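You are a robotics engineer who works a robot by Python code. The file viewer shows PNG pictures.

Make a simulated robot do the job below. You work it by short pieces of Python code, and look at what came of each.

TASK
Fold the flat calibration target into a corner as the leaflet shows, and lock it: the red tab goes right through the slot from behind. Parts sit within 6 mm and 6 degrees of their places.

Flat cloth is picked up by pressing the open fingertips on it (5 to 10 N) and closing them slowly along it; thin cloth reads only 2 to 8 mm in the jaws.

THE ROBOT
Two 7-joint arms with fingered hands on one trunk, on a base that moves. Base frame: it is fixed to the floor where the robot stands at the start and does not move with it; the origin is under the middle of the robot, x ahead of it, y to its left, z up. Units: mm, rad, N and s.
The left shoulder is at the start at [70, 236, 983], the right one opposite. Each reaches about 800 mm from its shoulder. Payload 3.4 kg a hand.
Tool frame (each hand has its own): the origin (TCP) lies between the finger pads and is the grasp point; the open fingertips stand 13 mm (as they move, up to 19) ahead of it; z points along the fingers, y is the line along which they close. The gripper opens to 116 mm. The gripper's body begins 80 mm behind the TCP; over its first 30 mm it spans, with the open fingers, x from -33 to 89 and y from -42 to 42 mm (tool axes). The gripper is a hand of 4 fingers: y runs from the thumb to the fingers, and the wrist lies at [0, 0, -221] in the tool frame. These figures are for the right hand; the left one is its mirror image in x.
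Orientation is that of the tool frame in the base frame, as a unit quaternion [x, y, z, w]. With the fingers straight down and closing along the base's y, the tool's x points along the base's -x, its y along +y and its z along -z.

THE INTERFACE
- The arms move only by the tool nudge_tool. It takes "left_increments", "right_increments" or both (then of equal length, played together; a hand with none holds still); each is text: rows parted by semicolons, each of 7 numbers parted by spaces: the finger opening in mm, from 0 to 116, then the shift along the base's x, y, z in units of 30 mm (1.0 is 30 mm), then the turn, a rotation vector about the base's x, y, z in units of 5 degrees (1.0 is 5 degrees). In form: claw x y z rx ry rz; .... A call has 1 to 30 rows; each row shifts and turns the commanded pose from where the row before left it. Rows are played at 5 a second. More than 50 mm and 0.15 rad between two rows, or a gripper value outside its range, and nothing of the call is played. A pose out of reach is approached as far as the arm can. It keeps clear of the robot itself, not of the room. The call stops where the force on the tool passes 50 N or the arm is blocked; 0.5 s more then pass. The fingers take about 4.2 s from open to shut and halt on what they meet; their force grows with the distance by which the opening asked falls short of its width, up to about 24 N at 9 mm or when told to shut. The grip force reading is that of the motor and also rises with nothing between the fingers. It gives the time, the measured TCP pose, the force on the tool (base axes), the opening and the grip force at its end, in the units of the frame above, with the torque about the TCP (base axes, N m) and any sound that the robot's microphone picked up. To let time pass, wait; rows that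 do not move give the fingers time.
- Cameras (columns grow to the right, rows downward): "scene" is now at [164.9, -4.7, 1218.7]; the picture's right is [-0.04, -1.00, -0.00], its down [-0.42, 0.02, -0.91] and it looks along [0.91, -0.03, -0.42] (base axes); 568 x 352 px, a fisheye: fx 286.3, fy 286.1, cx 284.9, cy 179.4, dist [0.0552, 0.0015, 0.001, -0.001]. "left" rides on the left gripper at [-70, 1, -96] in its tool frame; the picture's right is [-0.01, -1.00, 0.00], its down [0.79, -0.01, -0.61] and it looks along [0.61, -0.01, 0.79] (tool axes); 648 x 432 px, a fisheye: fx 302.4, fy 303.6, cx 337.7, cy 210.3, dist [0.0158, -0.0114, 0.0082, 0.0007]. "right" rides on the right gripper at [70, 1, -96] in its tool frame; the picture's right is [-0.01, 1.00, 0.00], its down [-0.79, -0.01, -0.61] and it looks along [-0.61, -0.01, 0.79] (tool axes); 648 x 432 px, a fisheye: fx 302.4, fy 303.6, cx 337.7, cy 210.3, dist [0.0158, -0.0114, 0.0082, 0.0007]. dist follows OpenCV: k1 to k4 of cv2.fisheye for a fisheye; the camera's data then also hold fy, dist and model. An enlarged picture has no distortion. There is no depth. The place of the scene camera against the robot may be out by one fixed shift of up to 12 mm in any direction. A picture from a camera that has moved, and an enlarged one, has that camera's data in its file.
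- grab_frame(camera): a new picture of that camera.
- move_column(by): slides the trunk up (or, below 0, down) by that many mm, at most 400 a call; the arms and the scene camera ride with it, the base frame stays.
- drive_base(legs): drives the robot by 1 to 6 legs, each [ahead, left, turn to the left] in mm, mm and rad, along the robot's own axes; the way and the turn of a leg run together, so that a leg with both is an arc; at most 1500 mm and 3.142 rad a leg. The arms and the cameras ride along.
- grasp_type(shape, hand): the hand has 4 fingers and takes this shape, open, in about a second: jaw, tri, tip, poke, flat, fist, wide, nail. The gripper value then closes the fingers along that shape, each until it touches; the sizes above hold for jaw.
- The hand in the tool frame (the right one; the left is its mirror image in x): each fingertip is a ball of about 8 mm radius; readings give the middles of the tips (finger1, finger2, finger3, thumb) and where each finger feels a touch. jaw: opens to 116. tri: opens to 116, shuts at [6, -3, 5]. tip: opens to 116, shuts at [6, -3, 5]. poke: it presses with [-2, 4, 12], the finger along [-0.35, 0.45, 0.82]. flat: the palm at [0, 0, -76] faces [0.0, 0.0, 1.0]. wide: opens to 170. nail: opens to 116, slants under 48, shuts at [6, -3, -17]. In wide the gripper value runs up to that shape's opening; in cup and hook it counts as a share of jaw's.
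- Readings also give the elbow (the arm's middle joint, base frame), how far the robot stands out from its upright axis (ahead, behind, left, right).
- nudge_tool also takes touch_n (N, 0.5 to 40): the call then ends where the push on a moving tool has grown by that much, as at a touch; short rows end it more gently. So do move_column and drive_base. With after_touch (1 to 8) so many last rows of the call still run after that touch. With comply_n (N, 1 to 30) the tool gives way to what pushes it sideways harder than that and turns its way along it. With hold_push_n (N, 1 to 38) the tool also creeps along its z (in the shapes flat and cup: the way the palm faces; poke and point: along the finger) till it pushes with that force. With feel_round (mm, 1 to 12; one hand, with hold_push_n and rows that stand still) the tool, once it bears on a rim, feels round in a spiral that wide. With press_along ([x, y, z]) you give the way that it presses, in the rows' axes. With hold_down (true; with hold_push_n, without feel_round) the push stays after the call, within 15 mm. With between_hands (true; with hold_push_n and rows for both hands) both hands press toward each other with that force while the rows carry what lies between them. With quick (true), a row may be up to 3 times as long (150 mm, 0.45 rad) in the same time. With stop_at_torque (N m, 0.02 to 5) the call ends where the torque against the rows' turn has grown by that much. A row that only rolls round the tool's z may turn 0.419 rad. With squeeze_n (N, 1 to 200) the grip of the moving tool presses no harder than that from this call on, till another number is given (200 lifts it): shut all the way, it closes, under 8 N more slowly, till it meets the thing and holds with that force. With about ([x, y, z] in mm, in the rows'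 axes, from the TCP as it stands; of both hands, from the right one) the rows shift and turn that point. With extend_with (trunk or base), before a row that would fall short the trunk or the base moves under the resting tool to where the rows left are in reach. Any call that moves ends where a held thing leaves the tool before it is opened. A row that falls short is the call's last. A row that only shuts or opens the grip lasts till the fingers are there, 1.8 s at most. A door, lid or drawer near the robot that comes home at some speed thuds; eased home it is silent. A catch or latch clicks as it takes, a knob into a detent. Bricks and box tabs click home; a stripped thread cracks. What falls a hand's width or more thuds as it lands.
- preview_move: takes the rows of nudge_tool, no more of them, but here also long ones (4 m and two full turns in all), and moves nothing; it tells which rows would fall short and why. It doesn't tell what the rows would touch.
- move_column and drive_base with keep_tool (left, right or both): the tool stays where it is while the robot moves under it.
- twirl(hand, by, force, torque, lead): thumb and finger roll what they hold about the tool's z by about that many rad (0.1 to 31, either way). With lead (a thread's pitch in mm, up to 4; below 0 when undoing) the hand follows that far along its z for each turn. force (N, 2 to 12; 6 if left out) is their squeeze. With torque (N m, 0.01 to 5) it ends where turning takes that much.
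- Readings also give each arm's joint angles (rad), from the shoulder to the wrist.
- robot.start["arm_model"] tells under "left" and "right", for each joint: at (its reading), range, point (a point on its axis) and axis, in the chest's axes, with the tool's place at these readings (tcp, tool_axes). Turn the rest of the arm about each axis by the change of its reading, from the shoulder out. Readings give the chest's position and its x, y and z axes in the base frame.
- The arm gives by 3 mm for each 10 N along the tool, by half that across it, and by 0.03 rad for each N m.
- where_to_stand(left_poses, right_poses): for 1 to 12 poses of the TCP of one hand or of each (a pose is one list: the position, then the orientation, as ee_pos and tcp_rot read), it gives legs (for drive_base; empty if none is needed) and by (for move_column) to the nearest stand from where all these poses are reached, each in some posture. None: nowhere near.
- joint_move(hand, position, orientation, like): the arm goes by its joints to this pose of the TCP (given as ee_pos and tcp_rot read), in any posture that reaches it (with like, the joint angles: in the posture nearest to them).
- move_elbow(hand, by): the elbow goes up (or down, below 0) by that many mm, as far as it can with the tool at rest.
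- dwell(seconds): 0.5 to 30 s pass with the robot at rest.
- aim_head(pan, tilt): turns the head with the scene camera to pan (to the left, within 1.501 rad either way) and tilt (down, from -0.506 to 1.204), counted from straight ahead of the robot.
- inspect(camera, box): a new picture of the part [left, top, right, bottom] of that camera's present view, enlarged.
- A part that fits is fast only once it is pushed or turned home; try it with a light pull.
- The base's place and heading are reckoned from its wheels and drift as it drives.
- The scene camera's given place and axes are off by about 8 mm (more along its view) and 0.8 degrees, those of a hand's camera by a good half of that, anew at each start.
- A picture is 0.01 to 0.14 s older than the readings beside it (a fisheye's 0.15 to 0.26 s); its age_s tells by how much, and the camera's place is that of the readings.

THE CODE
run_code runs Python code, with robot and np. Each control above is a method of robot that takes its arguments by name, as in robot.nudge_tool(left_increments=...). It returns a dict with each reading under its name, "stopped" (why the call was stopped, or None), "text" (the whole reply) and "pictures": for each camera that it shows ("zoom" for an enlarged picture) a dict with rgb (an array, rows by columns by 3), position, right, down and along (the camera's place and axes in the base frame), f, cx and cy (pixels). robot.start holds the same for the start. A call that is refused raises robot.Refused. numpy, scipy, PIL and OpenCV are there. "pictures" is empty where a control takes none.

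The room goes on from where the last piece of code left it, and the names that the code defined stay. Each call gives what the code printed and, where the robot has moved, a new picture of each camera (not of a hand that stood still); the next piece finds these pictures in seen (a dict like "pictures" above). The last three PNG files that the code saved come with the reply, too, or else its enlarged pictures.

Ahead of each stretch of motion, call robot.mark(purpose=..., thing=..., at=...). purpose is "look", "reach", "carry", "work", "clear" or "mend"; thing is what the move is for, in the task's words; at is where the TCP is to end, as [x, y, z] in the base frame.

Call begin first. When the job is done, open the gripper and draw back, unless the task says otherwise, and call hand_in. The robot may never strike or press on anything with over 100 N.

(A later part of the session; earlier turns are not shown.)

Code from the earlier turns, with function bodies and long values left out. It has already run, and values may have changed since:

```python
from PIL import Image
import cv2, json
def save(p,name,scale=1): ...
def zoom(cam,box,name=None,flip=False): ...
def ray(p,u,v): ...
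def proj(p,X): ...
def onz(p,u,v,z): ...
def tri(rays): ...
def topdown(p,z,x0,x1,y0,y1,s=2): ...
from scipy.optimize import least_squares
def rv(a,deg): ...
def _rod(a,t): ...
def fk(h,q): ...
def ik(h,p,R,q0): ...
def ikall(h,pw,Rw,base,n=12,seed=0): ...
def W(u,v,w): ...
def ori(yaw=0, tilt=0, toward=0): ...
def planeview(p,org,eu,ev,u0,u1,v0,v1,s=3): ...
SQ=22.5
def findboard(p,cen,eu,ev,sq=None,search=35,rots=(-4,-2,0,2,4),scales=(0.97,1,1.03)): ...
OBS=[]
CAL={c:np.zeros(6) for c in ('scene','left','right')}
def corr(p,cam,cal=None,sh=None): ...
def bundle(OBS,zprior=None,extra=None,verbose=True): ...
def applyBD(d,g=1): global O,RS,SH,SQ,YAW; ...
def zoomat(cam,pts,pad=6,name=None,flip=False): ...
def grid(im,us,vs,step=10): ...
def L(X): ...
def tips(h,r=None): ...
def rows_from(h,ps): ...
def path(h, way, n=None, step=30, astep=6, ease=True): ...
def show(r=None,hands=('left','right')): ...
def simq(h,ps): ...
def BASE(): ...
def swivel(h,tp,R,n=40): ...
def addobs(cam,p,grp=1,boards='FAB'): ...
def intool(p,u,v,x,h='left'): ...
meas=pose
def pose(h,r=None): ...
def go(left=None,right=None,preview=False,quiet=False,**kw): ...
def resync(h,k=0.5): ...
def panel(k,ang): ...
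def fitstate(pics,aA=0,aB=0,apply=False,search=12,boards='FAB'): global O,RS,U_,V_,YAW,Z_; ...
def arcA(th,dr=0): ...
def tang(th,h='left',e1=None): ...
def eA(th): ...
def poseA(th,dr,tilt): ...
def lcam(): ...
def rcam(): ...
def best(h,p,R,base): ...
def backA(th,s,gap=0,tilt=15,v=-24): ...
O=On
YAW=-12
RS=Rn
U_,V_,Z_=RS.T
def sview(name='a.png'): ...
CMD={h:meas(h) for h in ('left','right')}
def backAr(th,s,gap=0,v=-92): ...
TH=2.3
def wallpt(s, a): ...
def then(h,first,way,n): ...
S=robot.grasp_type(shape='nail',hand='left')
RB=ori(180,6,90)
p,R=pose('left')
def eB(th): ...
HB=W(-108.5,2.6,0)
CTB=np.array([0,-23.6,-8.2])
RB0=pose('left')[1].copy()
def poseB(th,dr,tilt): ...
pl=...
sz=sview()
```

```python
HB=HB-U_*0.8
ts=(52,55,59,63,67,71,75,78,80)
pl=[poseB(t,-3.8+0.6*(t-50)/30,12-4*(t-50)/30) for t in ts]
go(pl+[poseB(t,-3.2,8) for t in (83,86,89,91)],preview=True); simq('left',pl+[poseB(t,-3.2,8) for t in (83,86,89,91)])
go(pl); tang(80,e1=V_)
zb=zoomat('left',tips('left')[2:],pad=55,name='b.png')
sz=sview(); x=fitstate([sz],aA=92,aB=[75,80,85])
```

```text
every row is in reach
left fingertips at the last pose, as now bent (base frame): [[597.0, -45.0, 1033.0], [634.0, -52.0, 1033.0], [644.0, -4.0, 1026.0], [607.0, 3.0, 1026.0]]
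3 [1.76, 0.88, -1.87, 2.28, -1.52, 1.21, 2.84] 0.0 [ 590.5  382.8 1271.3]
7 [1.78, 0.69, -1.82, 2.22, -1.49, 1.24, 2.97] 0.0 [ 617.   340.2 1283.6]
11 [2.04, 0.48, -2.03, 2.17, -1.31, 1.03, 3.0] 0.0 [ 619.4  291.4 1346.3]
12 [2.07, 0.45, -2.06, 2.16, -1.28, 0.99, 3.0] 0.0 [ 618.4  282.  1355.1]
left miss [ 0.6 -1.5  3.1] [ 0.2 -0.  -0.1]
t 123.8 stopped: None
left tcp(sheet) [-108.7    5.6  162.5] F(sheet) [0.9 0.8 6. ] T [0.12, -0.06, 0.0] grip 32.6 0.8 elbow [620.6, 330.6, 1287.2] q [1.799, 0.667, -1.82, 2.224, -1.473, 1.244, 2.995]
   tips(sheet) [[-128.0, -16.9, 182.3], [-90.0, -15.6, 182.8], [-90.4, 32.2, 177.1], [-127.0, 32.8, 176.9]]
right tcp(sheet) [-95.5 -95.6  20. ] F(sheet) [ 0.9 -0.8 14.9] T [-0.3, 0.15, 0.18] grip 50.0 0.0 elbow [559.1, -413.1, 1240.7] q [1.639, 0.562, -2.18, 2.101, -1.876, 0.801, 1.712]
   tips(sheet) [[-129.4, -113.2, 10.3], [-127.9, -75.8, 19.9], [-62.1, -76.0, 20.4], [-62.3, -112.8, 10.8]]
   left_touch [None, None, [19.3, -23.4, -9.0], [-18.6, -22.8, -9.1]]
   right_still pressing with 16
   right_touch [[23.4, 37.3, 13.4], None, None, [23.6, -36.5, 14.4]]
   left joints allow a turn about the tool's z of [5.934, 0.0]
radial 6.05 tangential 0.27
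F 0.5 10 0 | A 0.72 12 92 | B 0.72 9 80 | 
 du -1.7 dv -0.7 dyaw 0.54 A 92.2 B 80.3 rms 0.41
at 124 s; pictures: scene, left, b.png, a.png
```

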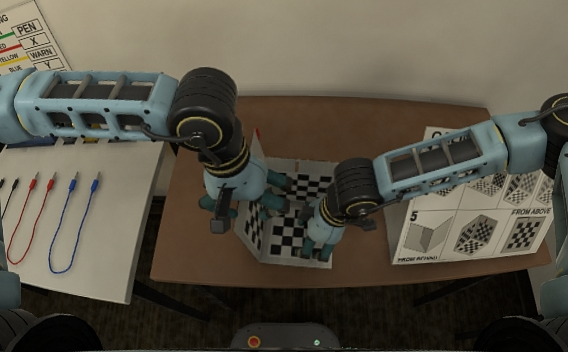

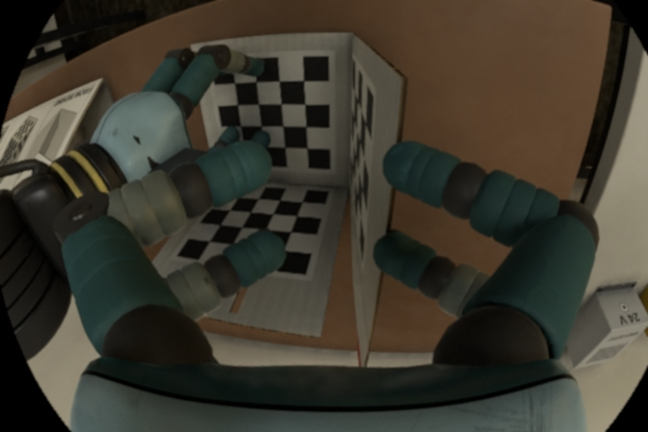

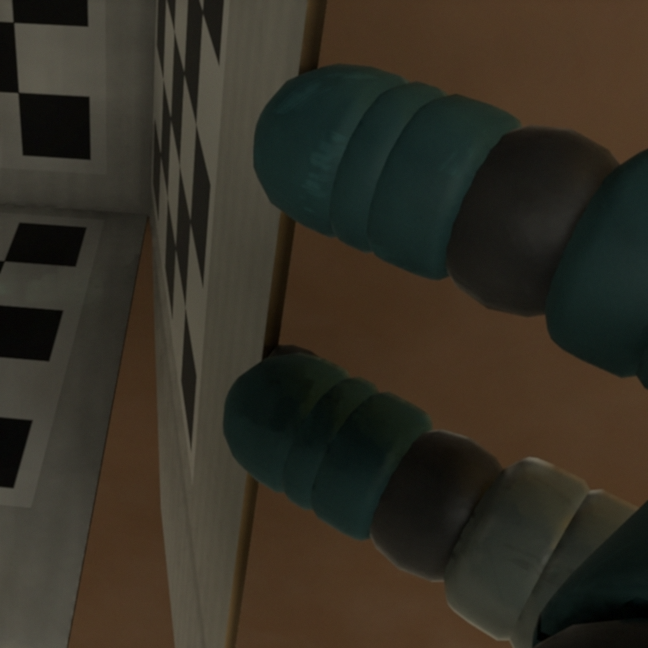

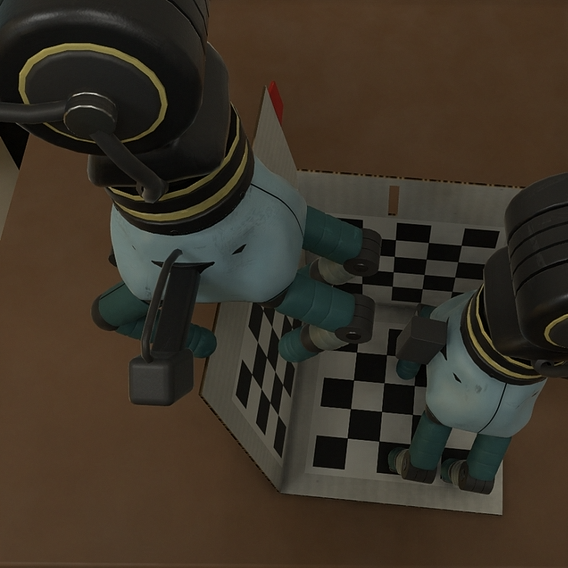

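```python
x=fitstate([sz],aA=92,aB=80,apply=True)
CMD['right']=meas('right'); p,R=pose('right')
pr=then('right',[(p+Z_*d-V_*e,R,50) for d,e in ((3,0),(9,0),(16,4),(24,12),(36,20))],
   [(W(-92,-120,120),ori(90,15,270),14),(W(-75,-122,205),ori(90,12,270),14),(W(20,-105,212),ori(88,5,270),14),(W(55,-50,208),ori(86,2,270),14),(W(58,0,198),ori(85,0,0),14)],23)
pl=[(*pose('left'),36)]*19+[poseB(t,-3.2-1.3*(t-80)/9,8) for t in (80.5,81.5,83,84.5,86,87,88,88.5,88.5)]
go(pl,pr,preview=True); simq('right',pr); print([L(q[0]).round().tolist() for q in pr])
```

```text
F 0.5 10 0 | A 0.72 12 92 | B 0.72 9 80 | 
 du -1.7 dv -0.7 dyaw 0.54 A 92.2 B 80.3 rms 0.41
every row is in reach
left fingertips at the last pose, as now bent (base frame): [[598.0, -38.0, 1032.0], [636.0, -45.0, 1032.0], [645.0, 2.0, 1026.0], [608.0, 9.0, 1026.0]]
right fingertips at the last pose, as now bent (base frame): [[750.0, -46.0, 1038.0], [762.0, -10.0, 1038.0], [825.0, -28.0, 1040.0], [815.0, -65.0, 1038.0]]
3 [1.7, 0.63, -2.17, 2.17, -1.82, 0.83, 1.67] 0.0 [ 548.  -424.9 1258.1]
7 [1.81, 0.73, -2.13, 2.25, -1.68, 0.9, 1.59] 0.0 [ 528.6 -444.5 1281.8]
11 [1.93, 0.78, -2.03, 2.27, -1.48, 1.02, 1.51] 0.0 [ 513.5 -453.1 1306.8]
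15 [2.02, 0.72, -1.92, 2.13, -1.28, 1.18, 1.4] 0.0 [ 516.4 -440.6 1330.5]
19 [1.97, 0.5, -1.91, 1.73, -1.22, 1.3, 1.26] 0.0 [ 553.1 -391.5 1331.7]
23 [1.9, 0.23, -1.9, 1.4, -1.19, 1.36, 1.24] 0.0 [ 583.9 -322.8 1323.6]
27 [1.86, 0.03, -1.9, 1.19, -1.18, 1.4, 1.25] 0.0 [ 594.7 -268.8 1312.1]
[[-95.0, -94.0, 23.0], [-95.0, -94.0, 29.0], [-95.0, -98.0, 36.0], [-95.0, -106.0, 44.0], [-95.0, -114.0, 56.0], [-94.0, -115.0, 67.0], [-94.0, -116.0, 79.0], [-93.0, -117.0, 91.0], [-93.0, -118.0, 104.0], [-92.0, -120.0, 118.0], [-89.0, -120.0, 133.0], [-86.0, -121.0, 150.0], [-83.0, -121.0, 167.0], [-79.0, -122.0, 186.0], [-75.0, -122.0, 205.0], [-55.0, -118.0, 207.0], [-34.0, -115.0, 208.0], [-14.0, -111.0, 209.0], [5.0, -108.0, 211.0], [22.0, -102.0, 212.0], [32.0, -87.0, 211.0], [41.0, -72.0, 210.0], [49.0, -59.0, 209.0], [55.0, -47.0, 207.0], [56.0, -34.0, 205.0], [57.0, -22.0, 202.0], [57.0, -11.0, 200.0], [58.0, 0.0, 198.0]]
at 124 s; pictures: scene
```

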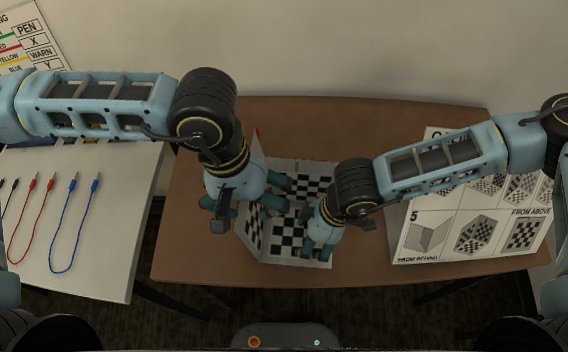

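```python
robot.mark(purpose='reach',thing='red tab',at=W(58,0,161).tolist())
go(pl,pr); tang(88.5,e1=V_); print(S['right_fingertips'])
zb=zoomat('left',[W(0,0,0),W(0,-70,172),W(70,10,160),W(-149,0,172)],pad=15,name='b.png')
sz=sview(); x=fitstate([sz],aA=92,aB=[85,88])
x=fitstate([lcam()],aA=92,boards='FA')
x=fitstate([rcam()],aB=[85,88],boards='FB')
zr_=zoomat('right',np.vstack([tips('right'),[W(0,0,172),W(85,0,130),W(0,-65,130)]]),pad=20,name='c.png')
```

```text
left miss [-0.4  0.6  2.7] [ 0.2  0.1 -0.1]
right miss [ 1.8 -0.8 -6.6] [ 0.5 -0.2 -0.3]
t 130.5 stopped: None
left tcp(sheet) [-108.2  -15.3  163.3] F(sheet) [-0.7  1.1  7.1] T [0.17, 0.01, 0.0] grip 32.6 0.7 elbow [619.8, 296.4, 1338.5] q [2.011, 0.51, -1.995, 2.183, -1.339, 1.063, 3.018]
   tips(sheet) [[-127.6, -37.6, 183.1], [-89.6, -36.7, 183.6], [-89.6, 11.1, 177.9], [-126.2, 12.1, 177.7]]
right tcp(sheet) [ 59.8  -0.8 191.4] F(sheet) [-0.  -0.3 -0.3] T [0.01, -0.02, -0.02] grip 14.8 0.1 elbow [598.3, -274.6, 1311.0] q [1.85, 0.052, -1.894, 1.218, -1.199, 1.381, 1.265]
   tips(sheet) [[42.5, -17.9, 187.7], [46.5, 19.6, 187.7], [75.1, 17.2, 187.9], [73.5, -20.0, 186.7]]
   left_touch [None, None, [18.5, -21.9, -9.5], [-17.2, -22.3, -9.4]]
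   left joints allow a turn about the tool's z of [5.934, 0.0]
   right joints allow a turn about the tool's z of [2.094, -4.189]
radial 7.13 tangential -0.90
[[18.6, 15.6, 3.6], [-19.1, 15.1, 3.9], [-19.3, -13.6, 3.7], [17.9, -15.4, 4.6]]
F 0.87 15 0 | A 0.57 6 92 | B 0.74 12 88 | 
 du -0.1 dv -1.1 dyaw 0.15 A 92.3 B 88.3 rms 0.44
F 0.88 16 0 | A 0.73 12 92 | 
 du -5.5 dv -1.1 dyaw -0.18 A 92.7 B 0.0 rms 0.31
F 0.2 2 0 | B 0.72 10 88 | 
 du 0.5 dv -2.9 dyaw -0.56 A 0.0 B 88.5 rms 0.27
at 130 s; pictures: scene, right, left, b.png, a.png, c.png
```

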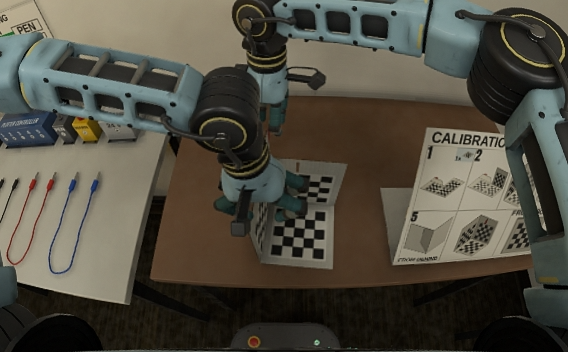

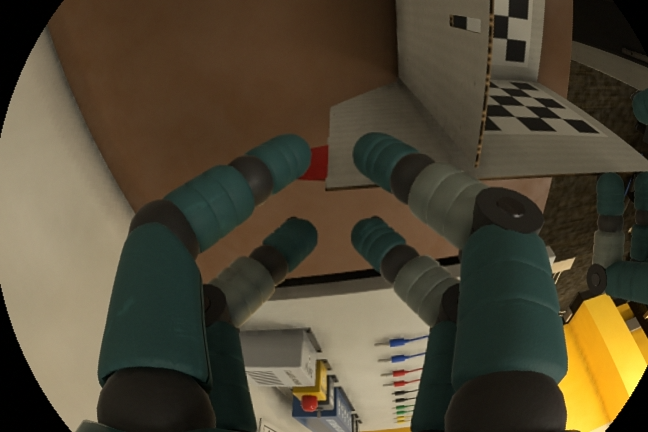

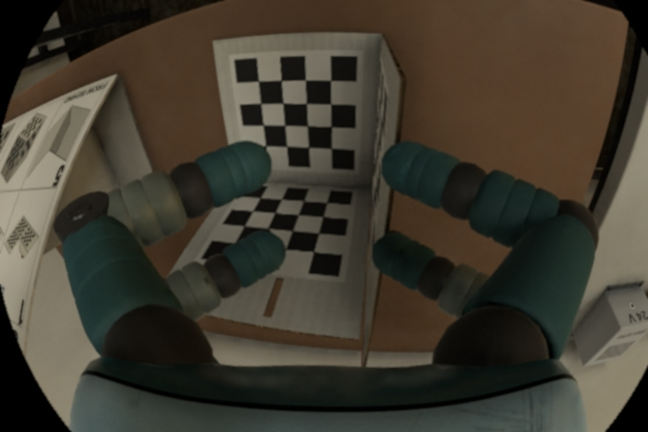

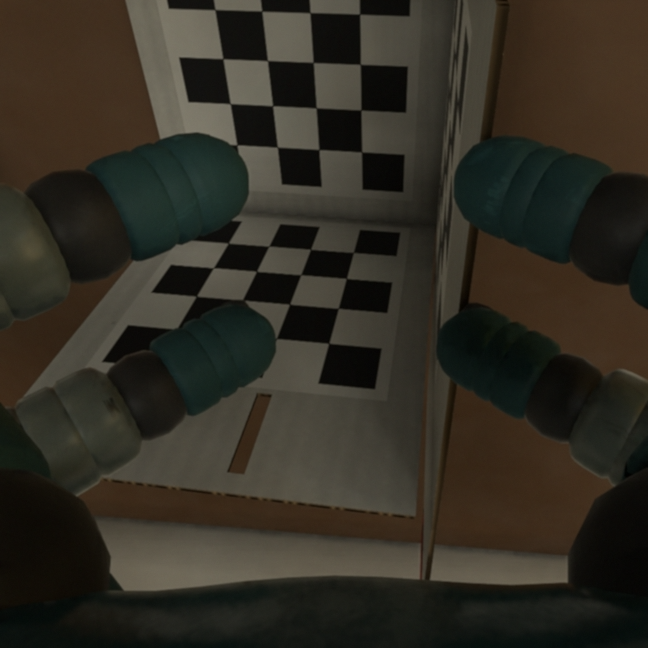

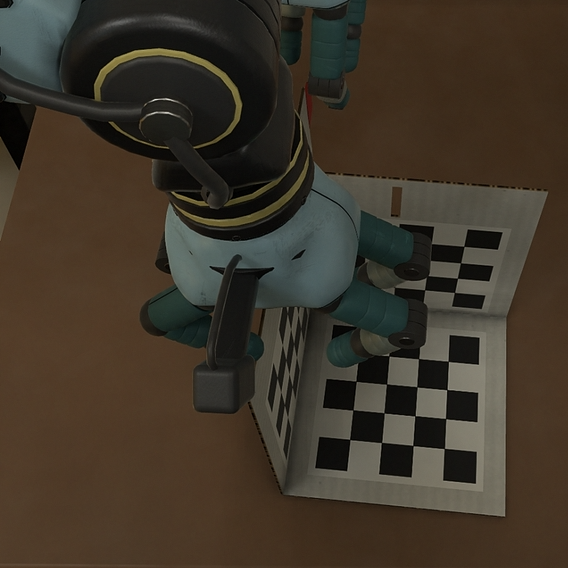

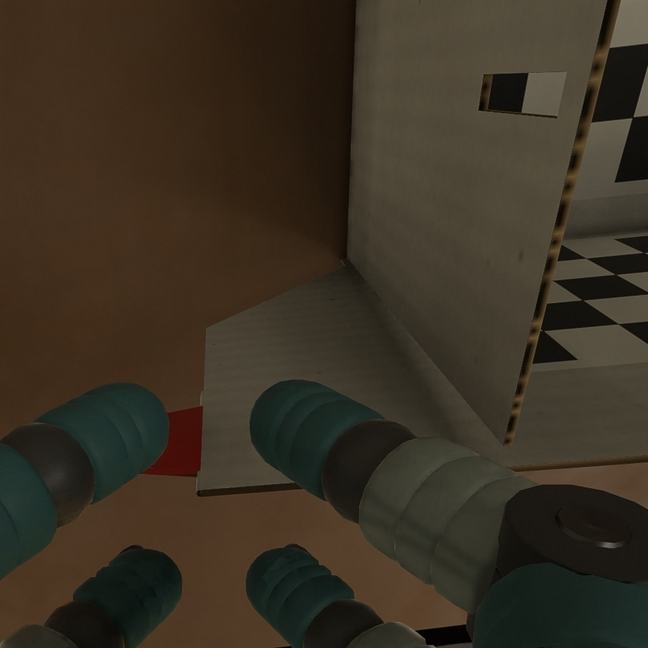

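```python
CMD['right']=meas('right')
TIPOBS=[(np.array([[295,425],[282,583],[146,584],[125,427.]]),tips('right'))]
print(proj(zr_,tips('right')), zr_['f']*8/np.linalg.norm(tips('right')-zr_['position'],axis=1))
rawz=dict(zr_); 
for k in ('position','right','down','along'): rawz[k]=seen['right'][k]
def extra(d): return [((proj(corr(rawz,'right',d['right']),TIPOBS[0][1])-TIPOBS[0][0])/2.5).ravel()]
BD2=bundle(OBS,zprior=(851.5,0.7),extra=extra)
print(proj(corr(rawz,'right',BD2['right']),tips('right')))
```

```text
[[291.4 440.4]
 [276.9 598.4]
 [141.6 600.7]
 [113.  442.6]] [45.5 37.3 37.1 44.5]
rms 0.610217010861122
z 853.82 +- 0.69
sq 22.02 +- 0.03
dA 142.21 +- 0.18
dB 142.17 +- 0.18
aA -0.0 +- 0.07
aB 0.02 +- 0.07
sh [ 1.05 -0.08  7.65] +- [1.89 3.73 2.34]
scene [-0.78  1.42 -6.42 -0.08 -0.41 -0.56] +- [3.67 2.03 2.24 0.08 0.11 0.08]
left [ 2.71  6.3   2.67 -0.45  0.35  0.35] +- [0.6  0.7  0.71 0.08 0.1  0.1 ]
right [-0.15 -0.51  8.83  0.07  0.49 -0.13] +- [0.32 0.28 0.72 0.06 0.08 0.09]
pose {0: array([638.79, -99.56, -17.98]), 1: array([634.75, -99.48, -18.14]), 2: array([643.73, -79.19, -11.08])} +- {0: array([0.83, 0.79, 0.12]), 1: array([0.5 , 0.46, 0.11]), 2: array([0.54, 0.52, 0.11])}
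[[295.  426.3]
 [278.7 583.5]
 [146.2 585. ]
 [120.9 427.4]]
at 130 s; pictures: none, as the robot has not moved
```

```python
BD2=bundle(OBS,zprior=(853,0.7),extra=extra,verbose=False); applyBD(BD2,2); print(O,YAW,CAL['right'])
HT=TH/2
def ptA(s,v,f,A):   # f=+1 printed face, -1 back
    a=np.radians(A); return np.array([s*np.cos(a)-f*HT*np.sin(a),v,-HT+s*np.sin(a)+f*HT*np.cos(a)])
def ptB(u,s,n,B):   # n: offset from the mid-plane toward the printed side
    a=np.radians(B); return np.array([u,s*np.cos(a)-n*np.sin(a),-HT+s*np.sin(a)+n*np.cos(a)])
FU,FL=3.3,60.3
def ptF(d,s,n,B,ph):
    a=np.radians(ph); return ptB(FU+d*np.cos(a)-n*np.sin(a),s,d*np.sin(a)+n*np.cos(a),B)
def ptT(d,s,n,B,ph,ps):
    a=np.radians(ps); return ptF(FL+d*np.cos(a)-n*np.sin(a),s,d*np.sin(a)+n*np.cos(a),B,ph)
ST=dict(A=92,B=88.4,ph=0,ps=0)
def outlines(st):
    A,B,ph,ps=st['A'],st['B'],st['ph'],st['ps']; o=[]
    for f in (1,-1):
        o.append([ptA(s,v,f,A) for s,v in ((0,0),(171,0),(171,-148.5),(0,-148.5))])
        o.append([ptA(s,v,f,A) for s,v in ((130,-56.5),(164,-56.5),(164,-62.5),(130,-62.5),(130,-56.5))])
        o.append([ptB(-148.5,0,f*HT,B),ptB(-148.5,171,f*HT,B)]+[ptF(d,s,f*HT,B,ph) for d,s in ((0,171),(FL,171),(FL,71.5),(0,11.5))])
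        o.append([ptT(d,s,f*HT,B,ph,ps) for d,s in ((0,131.3),(16,135.3),(16,159.5),(0,163.2))])
    return o
def overlay(p,st,name):
    im=p['rgb'].copy()
    for ln in outlines(st):
        ln=np.array(ln); pts=np.concatenate([np.linspace(ln[i],ln[i+1],12) for i in range(len(ln)-1)])
        cv2.polylines(im,[np.round(proj(p,pts@RS.T+O)*8).astype(np.int32)],False,(0,255,0),1,cv2.LINE_AA,3)
    Image.fromarray(im).save(name)
def fitfeat(feats,free,apply=False,prior={}):
    global O,RS,YAW,U_,V_,Z_
    base=dict(du=0,dv=0,dw=0,dy=0,**ST); sg=dict(du=3,dv=3,dw=2,dy=.7,A=5,B=3,ph=50,ps=100); sg.update(prior)
    def res(x):
        d=dict(base); d.update(zip(free,x)); R=rv([0,0,1],YAW+d['dy']); o=O+RS@[d['du'],d['dv'],d['dw']]
        return np.r_[np.concatenate([(proj(p,o+R@f(d))[0]-uv)/sig for p,f,uv,sig in feats]),[(d[k]-base[k])/sg[k] for k in free]]
    s=least_squares(res,[base[k] for k in free]); d=dict(base); d.update(zip(free,s.x))
    sd=np.sqrt(np.diag(np.linalg.pinv(s.jac.T@s.jac)))
    print({k:'%.1f+-%.1f'%(d[k],e) for k,e in zip(free,sd)},'res',s.fun[:20])
    if apply:
        O=O+RS@[d['du'],d['dv'],d['dw']]; YAW+=d['dy']; RS=rv([0,0,1],YAW); U_,V_,Z_=RS.T
        for k in ST: ST[k]=d[k]
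    return d
zc=corr(rawz,'right'); rp=rcam()
x=fitstate([sview(None)],aA=92,aB=88,apply=True)
feats=[(zc,lambda d:ptF(FL,171,HT,d['B'],d['ph']),(197,490),1.5),(zc,lambda d:ptF(FL,71.5,HT,d['B'],d['ph']),(206,329),1.5),
(zc,lambda d:ptA(171,0,-1,d['A']),(504,444),1.5),(zc,lambda d:ptA(130,-62.5,-1,d['A']),(484,75),1.5),(zc,lambda d:ptA(164,-62.5,-1,d['A']),(567,72),1.5),(zc,lambda d:ptA(164,-56.5,-1,d['A']),(557,118),1.5),(zc,lambda d:ptA(130,-56.5,-1,d['A']),(479,110),1.5),
(zc,lambda d:ptF(FL,131.3,HT,d['B'],d['ph']),(202,406),2),(zc,lambda d:ptF(FL,163.2,HT,d['B'],d['ph']),(197,477),2)]
mx,o=findboard(rp,*panel('B',88),search=12)
for i,j,a,b in o: feats.append((rp,lambda d,i=i,j=j:ptB(i*SQ-73.5,j*SQ+68.6,HT,d['B']),(a,b),0.5))
d=fitfeat(feats,['du','dv','dw','dy','A','B','ph'],apply=True); overlay(zc,ST,'a.png'); show()
def intool(p,u,v,x,h):
    o,d=ray(p,u,v); pp,R=meas(h); o=R.T@(o-pp); d=R.T@d; return o+d*(x-o[0])/d[0]
print([intool(rp,*uv,19,'right') for uv in ((376,156),(412,178),(500,222),(289,157),(252,180),(165,235))])
```

```text
[730.  -21.3 854.2] -11.076899915983878 [-0.2 -0.5  8.6  0.1  0.5 -0.1]
F 0.88 15 0 | A 0.57 5 92 | B 0.43 8 88 | 
 du -3.3 dv -1.8 dyaw 1.42 A 92.2 B 83.7 rms 5.53
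{'du': '3.4+-0.2', 'dv': '-2.8+-0.1', 'dw': '-0.9+-0.3', 'dy': '-1.3+-0.2', 'A': '91.1+-0.1', 'B': '88.1+-0.2', 'ph': '-1.1+-0.6'} res [ 0.7  1.1 -0.9 -0.2 -0.5  0.8  0.1 -0.3  0.3 -0.4  0.2  0.3 -0.1  0.7
 -0.3  1.   0.9 -2.4 -0.5 -0.9]
t 130.5 stopped: None
left tcp(sheet) [-107.5  -14.3  161.2] F(sheet) [-0.7  1.1  7.1] T [0.17, 0.01, 0.0] grip 32.6 0.7 elbow [619.8, 296.4, 1338.5] q [2.011, 0.51, -1.995, 2.183, -1.339, 1.063, 3.018]
   tips(sheet) [[-126.9, -36.5, 181.0], [-88.9, -35.6, 181.4], [-88.8, 12.2, 175.8], [-125.4, 13.2, 175.6]]
right tcp(sheet) [ 60.5   0.2 189.3] F(sheet) [-0.  -0.3 -0.3] T [0.01, -0.02, -0.02] grip 14.8 0.1 elbow [598.3, -274.6, 1311.0] q [1.85, 0.052, -1.894, 1.218, -1.199, 1.381, 1.265]
   tips(sheet) [[43.3, -16.9, 185.5], [47.3, 20.6, 185.5], [75.9, 18.2, 185.8], [74.2, -19.0, 184.6]]
   left_touch [None, None, [18.5, -21.9, -9.5], [-17.2, -22.3, -9.4]]
   left joints allow a turn about the tool's z of [5.934, 0.0]
   right joints allow a turn about the tool's z of [2.094, -4.189]
[array([19. , 15.4,  2.5]), array([ 19. ,  25. , -11.8]), array([ 19. ,  45.7, -33.4]), array([ 19. , -14.3,   1.9]), array([ 19. , -23.9, -12.8]), array([ 19. , -42.1, -38.4])]
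at 130 s; pictures: a.png
```

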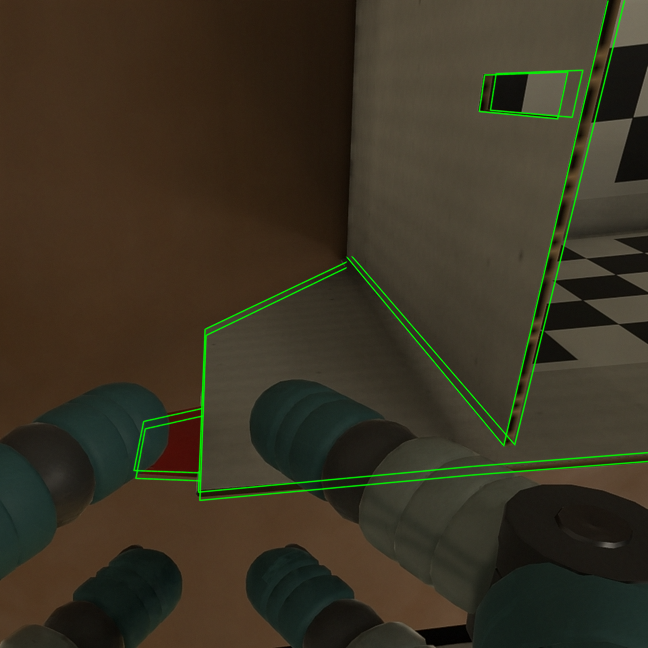

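```python
from scipy.spatial import cKDTree
from scipy.optimize import brentq
TH=1.6; HT=0.8
d=fitfeat(feats,['du','dv','dw','dy','A','B','ph'],apply=True)
def clouds(st):
    A,B,ph,ps=st['A'],st['B'],st['ph'],st['ps']
    return {'A':cKDTree([ptA(s,v,0,A) for s in np.arange(171,130,-1.5) for v in np.arange(0,-110,-1.5)]),
     'B':cKDTree([ptB(u,s,0,B) for s in np.arange(171,130,-1.5) for u in np.arange(3,-70,-1.5)]),
     'F':cKDTree([ptF(dd,s,0,B,ph) for s in np.arange(171,130,-1.) for dd in np.arange(FL,0,-1.)]),
     'T':cKDTree([ptT(dd,s,0,B,ph,ps) for dd in np.arange(0,16.1,1.) for s in np.arange(163.2-dd*.24,131.3+dd*.24,-1)])}
def finger(tp):
    sg=np.sign(tp[1]); a=np.array(tp,float); b=a+[0,sg*9.8,-14.5]; c=b+[0,sg*20,-23]
    return np.vstack([np.linspace(a,b,10),np.linspace(b,c,12)]),np.r_[np.linspace(8,8.5,10),np.linspace(8.5,9.5,12)]
def clear(p,R,ft,cl):
    out={}
    for i,t in enumerate(ft):
        P_,r=finger(t); P_=L(P_@R.T+p)
        for k,T in cl.items(): out[i,k]=np.min(T.query(P_)[0]-r-HT)
    return out
FT=np.array(S['right_fingertips']); FT[2,1]=-14.2
def tabpose(ps,beta,s=10,gap=0,ph=None,tilt=6,h=155):
    ph=ST['ph'] if ph is None else ph
    R=ori(90-beta,tilt,90-beta); X=W(*ptT(s,h,-(8+HT+gap),ST['B'],ph,ps)); return X-R@FT[2],R,14
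names=["Y'","Y","X","X'"]
for ps in (0,20,40,60,80,100,115,130,145,160):
    cl=clouds(dict(ST,ps=ps,ph=0)); row=[]
    for b in range(6,66,2):
        p,R,_=tabpose(ps,b,ph=0); c_=clear(p,R,FT,cl); row.append((b,c_[0,'F'],c_[1,'F'],c_))
    ok=[r for r in row if r[1]>=-0.3]; k=0
    while k+1<len(row) and row[k+1][1]>=-0.3: k+=1
    b,a,y,c_=row[k]
    by=[r[0] for r in row if r[2]>=0 and L(tabpose(ps,r[0],ph=0)[0]+tabpose(ps,r[0],ph=0)[1]@FT[1])[1]>5]
    print(ps,'beta max',b,'beta min',by[0] if by else None,{names[i]+kk:round(float(v),1) for (i,kk),v in c_.items() if v<5})
```

```text
{'du': '0.0+-0.2', 'dv': '-0.0+-0.1', 'dw': '-0.3+-0.3', 'dy': '0.1+-0.2', 'A': '91.0+-0.1', 'B': '88.2+-0.2', 'ph': '-1.1+-0.6'} res [ 0.6  0.9 -0.9  0.1 -0.4  0.8  0.2 -0.4  0.1 -0.5  0.1  0.2 -0.   0.5
 -0.3  1.1  0.9 -2.5 -0.6 -0.6]
0 beta max 22 beta min 6 {"Y'F": 1.1, 'XF': 4.5, 'XT': -1.3}
20 beta max 28 beta min 10 {"Y'F": -0.3, 'XF': 4.5, 'XT': -0.2}
40 beta max 32 beta min 18 {"Y'F": 0.5, 'XF': 4.5, 'XT': 0.0}
60 beta max 36 beta min 28 {"Y'F": 1.2, 'YF': 4.0, 'XF': 4.5, 'XT': 0.0}
80 beta max 42 beta min 38 {"Y'F": -0.2, 'YF': 2.3, 'XF': 4.5, 'XT': 0.0}
100 beta max 44 beta min 44 {"Y'F": 0.8, 'YF': 0.0, 'XF': 4.5, 'XT': 0.0}
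115 beta max 46 beta min 48 {"Y'B": 3.5, "Y'F": 0.4, 'YF': -0.6, 'XF': 4.5, 'XT': 0.0}
130 beta max 46 beta min 50 {"Y'A": 3.8, "Y'B": 2.1, "Y'F": 0.8, 'YF': -1.2, 'XF': 4.5, 'XT': 0.0}
145 beta max 46 beta min 50 {"Y'A": 0.8, "Y'B": 0.7, "Y'F": 0.6, 'YF': -0.8, 'XF': 4.1, 'XT': 0.0}
160 beta max 44 beta min 46 {"Y'A": -2.0, "Y'B": 1.0, "Y'F": 1.2, 'YF': -0.3, 'XF': 2.9, 'XT': 0.0}
at 130 s; pictures: none, as the robot has not moved
```

```python
ST['ph']=0
bt=lambda ps: float(np.interp(ps,[0,20,40,60,80,100,115,130,145,160,175],[22,27,32,37,41.5,45,47,48,47.5,45.5,42]))
robot.mark(purpose='reach',thing='red tab',at=tabpose(0,22)[0].tolist())
pr=[tabpose(0,6,gap=5,tilt=1.5,h=184),tabpose(0,7,gap=7,tilt=3,h=178),tabpose(0,8,gap=7,tilt=4.5,h=170),tabpose(0,9,gap=6.5,tilt=6,h=162),tabpose(0,12,gap=5.5,h=157),tabpose(0,16,gap=4,h=155),tabpose(0,20,gap=2)]
go(None,pr); resync('right')
def tabview(name): return zoomat('right',[W(15,20,175),W(90,20,175),W(90,-25,135),W(15,-25,135)],pad=10,name=name)
zt=tabview('a.png')
if not S['stopped'] and np.linalg.norm(S['right_force'])<2.5:
    robot.mark(purpose='work',thing='fold the red tab',at=tabpose(145,47.5)[0].tolist())
    go(None,[tabpose(t,bt(t)) for t in (2,12,24,36,48,60,72,84,94,100)]); print(S['right_fingertips'])
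    zt=tabview('b.png'); overlay(zt,dict(ST,ps=100),'c.png')
```

```text
right miss [-0.6 -1.2  1. ] [-0.1  0.1  0.1]
t 132.4 stopped: None
left tcp(sheet) [-107.5  -14.1  161.5] F(sheet) [-1.3  0.4  7.4] T [0.18, -0.01, -0.03] grip 32.6 0.3 elbow [619.8, 296.4, 1338.5] q [2.011, 0.51, -1.995, 2.183, -1.339, 1.063, 3.018]
   tips(sheet) [[-127.0, -36.4, 181.3], [-88.9, -35.4, 181.9], [-89.0, 12.4, 176.1], [-125.6, 13.3, 175.8]]
right tcp(sheet) [ 53.2   1.6 160.5] F(sheet) [-0.3  0.3 -0.5] T [0.02, 0.01, 0.02] grip 14.8 0.1 elbow [600.6, -243.6, 1294.7] q [1.799, -0.07, -1.957, 1.084, -1.18, 1.443, 1.494]
   tips(sheet) [[32.1, -10.8, 159.0], [45.3, 24.2, 154.6], [72.4, 14.6, 154.8], [61.4, -20.9, 157.9]]
   left_touch [None, None, [18.7, -22.1, -9.4], [-18.3, -22.6, -8.7]]
   right joints allow a turn about the tool's z of [1.571, -4.538]
right miss [ 0.7 -0.4  0.8] [0.1 0.3 0.1]
t 135.0 stopped: None
left tcp(sheet) [-107.8  -14.1  161.4] F(sheet) [-0.9  0.6  8. ] T [0.14, 0.02, 0.0] grip 32.6 0.8 elbow [621.5, 293.2, 1337.0] q [2.012, 0.51, -1.993, 2.183, -1.337, 1.065, 3.018]
   tips(sheet) [[-127.2, -36.5, 181.2], [-89.2, -35.4, 181.6], [-89.3, 12.4, 176.0], [-125.9, 13.3, 175.9]]
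right tcp(sheet) [ 47.9 -10.2 160.9] F(sheet) [ 2.1 -0.6  1.7] T [0.06, 0.03, 0.09] grip 15.2 0.1 elbow [597.5, -256.7, 1301.7] q [1.843, -0.017, -2.007, 1.154, -1.089, 1.398, 1.911]
   tips(sheet) [[23.9, -12.9, 157.6], [50.3, 13.6, 155.1], [72.5, -9.6, 154.6], [45.9, -34.0, 158.2]]
   left_touch [None, None, [18.6, -22.6, -9.3], [-17.9, -22.1, -8.7]]
   right_touch [[11.9, 27.4, -6.4], None, [-12.4, -16.6, 5.1], None]
   right joints allow a turn about the tool's z of [1.396, -4.887]
[[18.4, 15.1, 5.4], [-19.1, 15.1, 3.9], [-18.3, -17.0, 4.3], [17.9, -15.4, 4.6]]
at 135 s; pictures: scene, right, a.png, b.png, c.png
```

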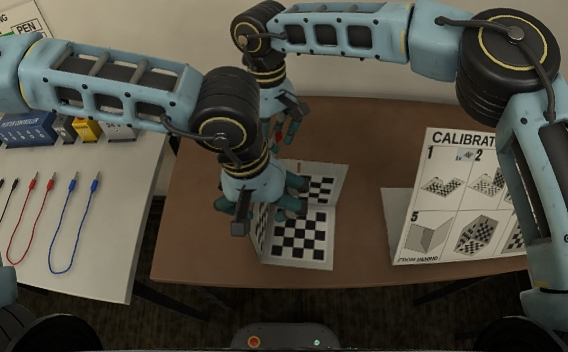

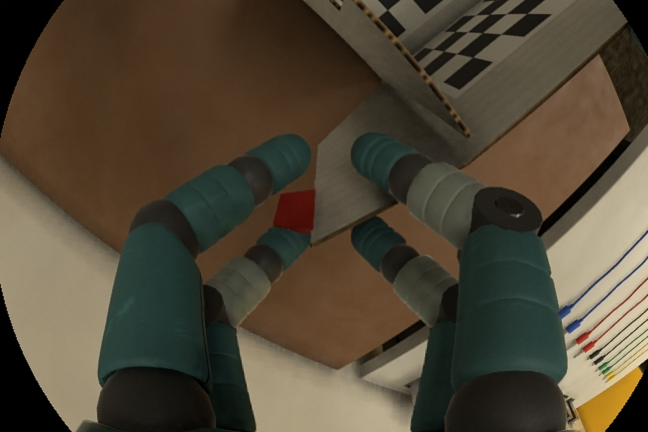

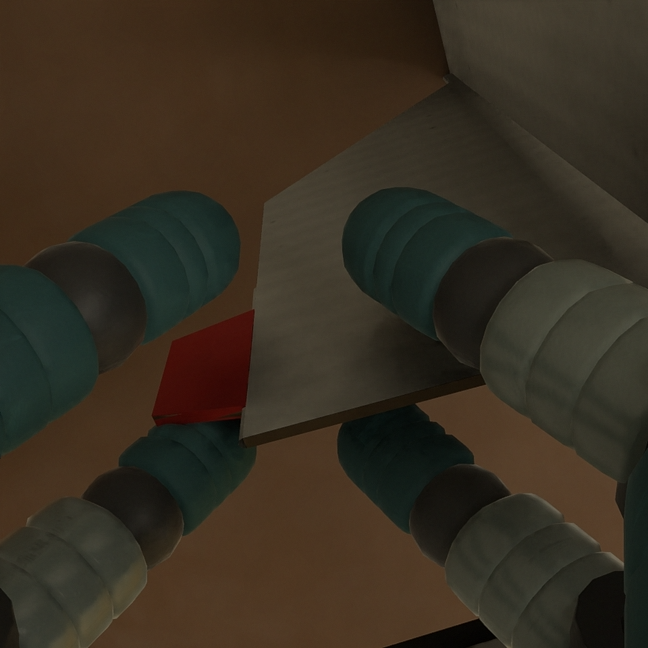

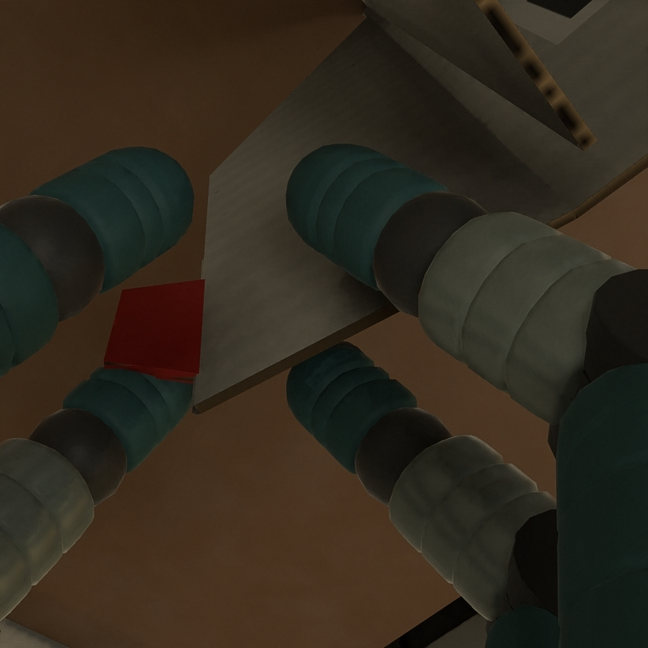

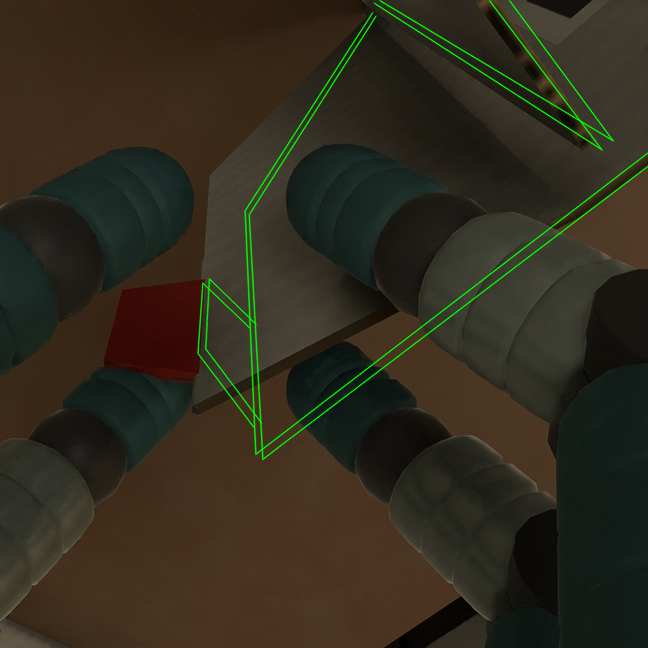

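```python
def FF(p,pts):
    D={'ftop':lambda d:ptF(FL,171,HT,d['B'],d['ph']),'ftopo':lambda d:ptF(FL,171,-HT,d['B'],d['ph']),'flow':lambda d:ptF(FL,71.5,HT,d['B'],d['ph']),'hinge':lambda d:ptF(0,171,0,d['B'],d['ph']),
       'tiptop':lambda d:ptT(16,159.5,HT,d['B'],d['ph'],d['ps']),'tiplow':lambda d:ptT(16,135.3,HT,d['B'],d['ph'],d['ps']),
       'tiptopo':lambda d:ptT(16,159.5,-HT,d['B'],d['ph'],d['ps']),'tiplowo':lambda d:ptT(16,135.3,-HT,d['B'],d['ph'],d['ps']),
       'tiptopm':lambda d:ptT(16,159.5,0,d['B'],d['ph'],d['ps']),'tiplowm':lambda d:ptT(16,135.3,0,d['B'],d['ph'],d['ps']),
       'baselow':lambda d:ptF(FL,131.3,HT,d['B'],d['ph']),'basetop':lambda d:ptF(FL,163.2,HT,d['B'],d['ph']),'basetopm':lambda d:ptF(FL,163.2,0,d['B'],d['ph']),
       'Acorner':lambda d:ptA(171,0,-1,d['A']),'ARcorner':lambda d:ptA(171,-148.5,-1,d['A']),'origin':lambda d:np.array([3.3,0,0.])}
    return [(p,D[k],v,3 if k in('origin','hinge') else 1.5) for k,v in pts.items()]
f2=FF(zt,dict(ftop=(193,404),flow=(209,176),tiptop=(104,361),tiplow=(122,290),baselow=(204,280),basetop=(198,374),Acorner=(583,149),hinge=(577,213),origin=(366,8)))
rp=rcam(); mx,o=findboard(rp,*panel('B',88),search=12); print(len(o))
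for i,j,a,b in o: f2.append((rp,lambda d,i=i,j=j:ptB(i*SQ-73.5,j*SQ+68.6,HT,d['B']),(a,b),0.5))
d=fitfeat(f2,['du','dv','dw','dy','A','B','ph','ps'])
Osave=(O.copy(),YAW)
d=fitfeat(f2,['du','dv','dw','dy','A','B','ph','ps'],apply=True); overlay(zt,ST,'a.png')
pm,Rm=meas('right'); print(L(tips('right')))
print({names[i]+k:round(float(v),1) for (i,k),v in clear(pm,Rm,np.array(S['right_fingertips']),clouds(ST)).items() if v<10})
def inflap(X):
    l=L(X); a=np.radians(ST['B']); n=-l[1]*np.sin(a)+(l[2]+HT)*np.cos(a); s=l[1]*np.cos(a)+(l[2]+HT)*np.sin(a); b=np.radians(ST['ph']); uu=l[0]-FU
    dd,nn=uu*np.cos(b)+n*np.sin(b),-uu*np.sin(b)+n*np.cos(b); c=np.radians(ST['ps'])
    return np.array([dd,nn,s]),np.array([(dd-FL)*np.cos(c)+nn*np.sin(c),-(dd-FL)*np.sin(c)+nn*np.cos(c)])
for t in tips('right'): print(inflap(t))
for t in S['right_touch']:
    if t: print('touch',inflap(pm+Rm@np.array(t)))
```

```text
12
{'du': '0.9+-0.1', 'dv': '-1.3+-0.2', 'dw': '-0.3+-0.2', 'dy': '-1.0+-0.2', 'A': '90.8+-0.1', 'B': '87.9+-0.1', 'ph': '11.7+-0.4', 'ps': '33.0+-1.1'} res [ 1.3  0.3  0.1 -1.1  0.1  0.2  0.3 -0.3 -0.9 -0.  -0.8  0.2  0.6  0.8
 -0.8 -1.3 -0.9 -0.2 -0.6 -0.3]
{'du': '0.9+-0.1', 'dv': '-1.3+-0.2', 'dw': '-0.3+-0.2', 'dy': '-1.0+-0.2', 'A': '90.8+-0.1', 'B': '87.9+-0.1', 'ph': '11.7+-0.4', 'ps': '33.0+-1.1'} res [ 1.3  0.3  0.1 -1.1  0.1  0.2  0.3 -0.3 -0.9 -0.  -0.8  0.2  0.6  0.8
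 -0.8 -1.3 -0.9 -0.2 -0.6 -0.3]
[[ 23.2 -11.2 157.9]
 [ 49.1  15.8 155.3]
 [ 71.7  -7.  154.9]
 [ 45.6 -31.9 158.5]]
{"Y'A": 8.7, "Y'B": 5.1, "Y'F": -2.6, 'XF': 0.5, 'XT': -2.5}
(array([ 22.9,  12.6, 158.2]), array([-24.5,  30.9]))
(array([ 42.8, -19.2, 156.6]), array([-25.2,  -6.6]))
(array([ 69.5,  -1.5, 155.4]), array([ 6.9, -6.3]))
(array([ 49. ,  28.3, 158. ]), array([ 6. , 29.9]))
touch (array([ 16.7,  -0.1, 169.8]), array([-36.6,  23.7]))
touch (array([ 66. ,   3.3, 155. ]), array([ 6.6, -0.3]))
at 135 s; pictures: a.png
```

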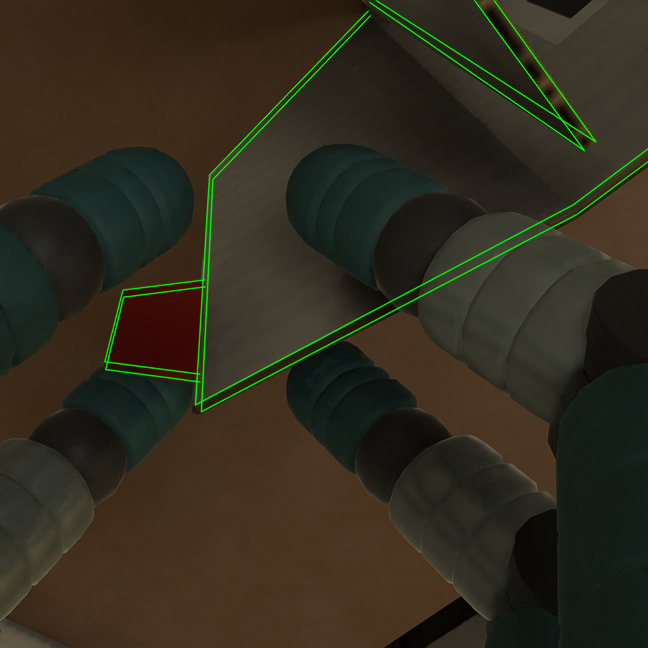

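```python
FT[2]=[-18.8,-15.2,4.2]
def xpose(u,v,beta,h=154,tilt=6):
    R=ori(90-beta,tilt,90-beta); return W(u,v,h)-R@FT[2],R,14
robot.mark(purpose='mend',thing='tip of the red tab',at=xpose(89,4,25)[0].tolist())
print(L(pose('right')[0]+pose('right')[1]@FT[2]))
go(None,[xpose(*a) for a in ((72,-5.5,43),(75,-2.5,40),(78,1,36),(81.5,4,32),(85.5,5,28),(89,4,25))]); print(S['right_fingertips'])
zt=tabview('b.png')
```

```text
[ 70.   -5.1 154.3]
right miss [ 0.9 -0.9  0.3] [0.1 0.2 0.1]
t 136.7 stopped: None
left tcp(sheet) [-108.4  -14.7  161.8] F(sheet) [-1.4  0.7  7.1] T [0.18, -0.04, -0.01] grip 32.6 0.3 elbow [621.5, 293.2, 1337.0] q [2.012, 0.51, -1.993, 2.183, -1.335, 1.065, 3.016]
   tips(sheet) [[-127.4, -37.3, 181.7], [-89.4, -35.6, 182.1], [-90.3, 12.2, 176.3], [-126.9, 12.4, 176.1]]
right tcp(sheet) [ 68.4  -7.  160.4] F(sheet) [-0.1  0.4 -0.4] T [0.0, 0.0, 0.0] grip 14.9 0.1 elbow [598.2, -244.9, 1293.5] q [1.801, -0.065, -1.988, 1.026, -1.141, 1.442, 1.531]
   tips(sheet) [[46.7, -17.8, 157.0], [62.5, 16.2, 154.6], [89.0, 3.5, 153.5], [74.6, -30.1, 157.7]]
   left_touch [None, None, [19.2, -22.6, -8.4], [-17.7, -23.6, -9.8]]
   right joints allow a turn about the tool's z of [1.571, -4.538]
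[[18.4, 15.1, 5.4], [-19.1, 15.1, 3.9], [-18.9, -14.3, 4.9], [17.9, -15.4, 4.6]]
at 137 s; pictures: scene, right, b.png
```

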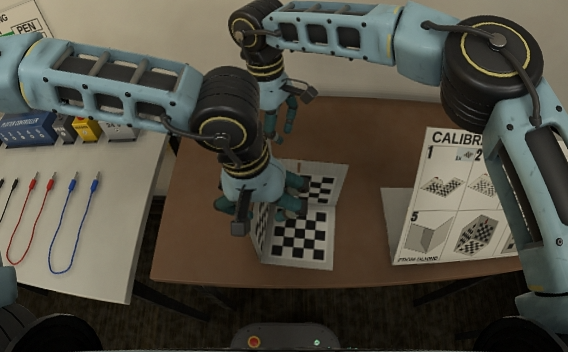

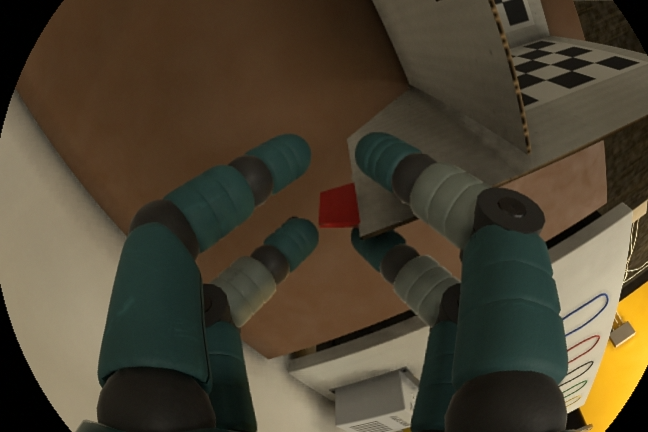

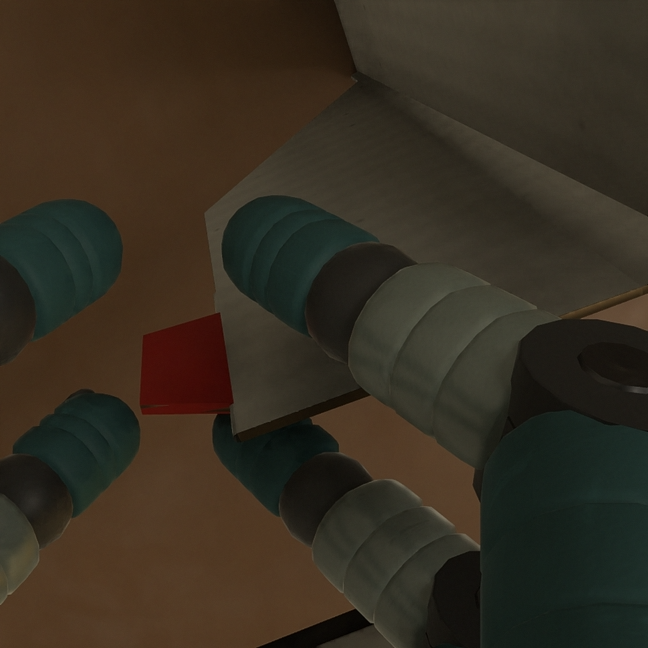

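```python
def fitR(zt,pts,free=('du','dv','dw','dy','B','ph','ps'),name='a.png',extra=[]):
    f2=FF(zt,pts)+extra
    rp=rcam(); mx,o=findboard(rp,*panel('B',ST['B']),search=8,rots=(0,),scales=(1,))
    for i,j,a,b in o: f2.append((rp,lambda d,i=i,j=j:ptB(i*SQ-73.5,j*SQ+68.6,HT,d['B']),(a,b),0.5))
    d=fitfeat(f2,list(free),apply=True); overlay(zt,ST,name)
    pm,Rm=meas('right'); print('tips',L(tips('right')))
    print('hinge',ptF(FL,154,0,ST['B'],ST['ph']),'tab tip',ptT(16,154,0,ST['B'],ST['ph'],ST['ps']))
    for n_,t in zip(names,tips('right')): print(n_,inflap(t))
    for t in S.get('right_touch',[]):
        if t: print('touch',inflap(pm+Rm@np.array(t)))
fitR(zt,dict(ftop=(236,434),flow=(205,212),tiptop=(140,406),tiplow=(143,335),baselow=(220,313),basetop=(232,405),origin=(358,78)))
```

```text
{'du': '-0.2+-0.1', 'dv': '-1.5+-0.7', 'dw': '0.5+-0.3', 'dy': '0.9+-0.5', 'B': '88.0+-0.3', 'ph': '1.3+-1.2', 'ps': '14.9+-1.3'} res [ 0.7 -0.6 -0.6  1.  -0.3 -0.4 -0.   0.5 -0.6  0.6  0.4 -0.6 -1.7 -1.2
  0.3 -0.   0.3  0.5 -0.1 -0.5]
tips [[ 46.6 -17.  156.5]
 [ 62.9  16.7 154.1]
 [ 89.3   3.6 153. ]
 [ 74.3 -29.8 157.2]]
hinge [ 63.6   3.9 153.2] tab tip [ 78.9  -0.6 153.3]
Y' (array([ 43.8,  21.4, 156.6]), array([-10.4,  24.9]))
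Y (array([ 59.4, -12.7, 155.4]), array([ -4.2, -12. ]))
X (array([ 86. ,  -0.3, 153.8]), array([24.7, -6.9]))
X' (array([ 71.8,  33.6, 156.8]), array([19.8, 29.5]))
at 137 s; pictures: a.png
```

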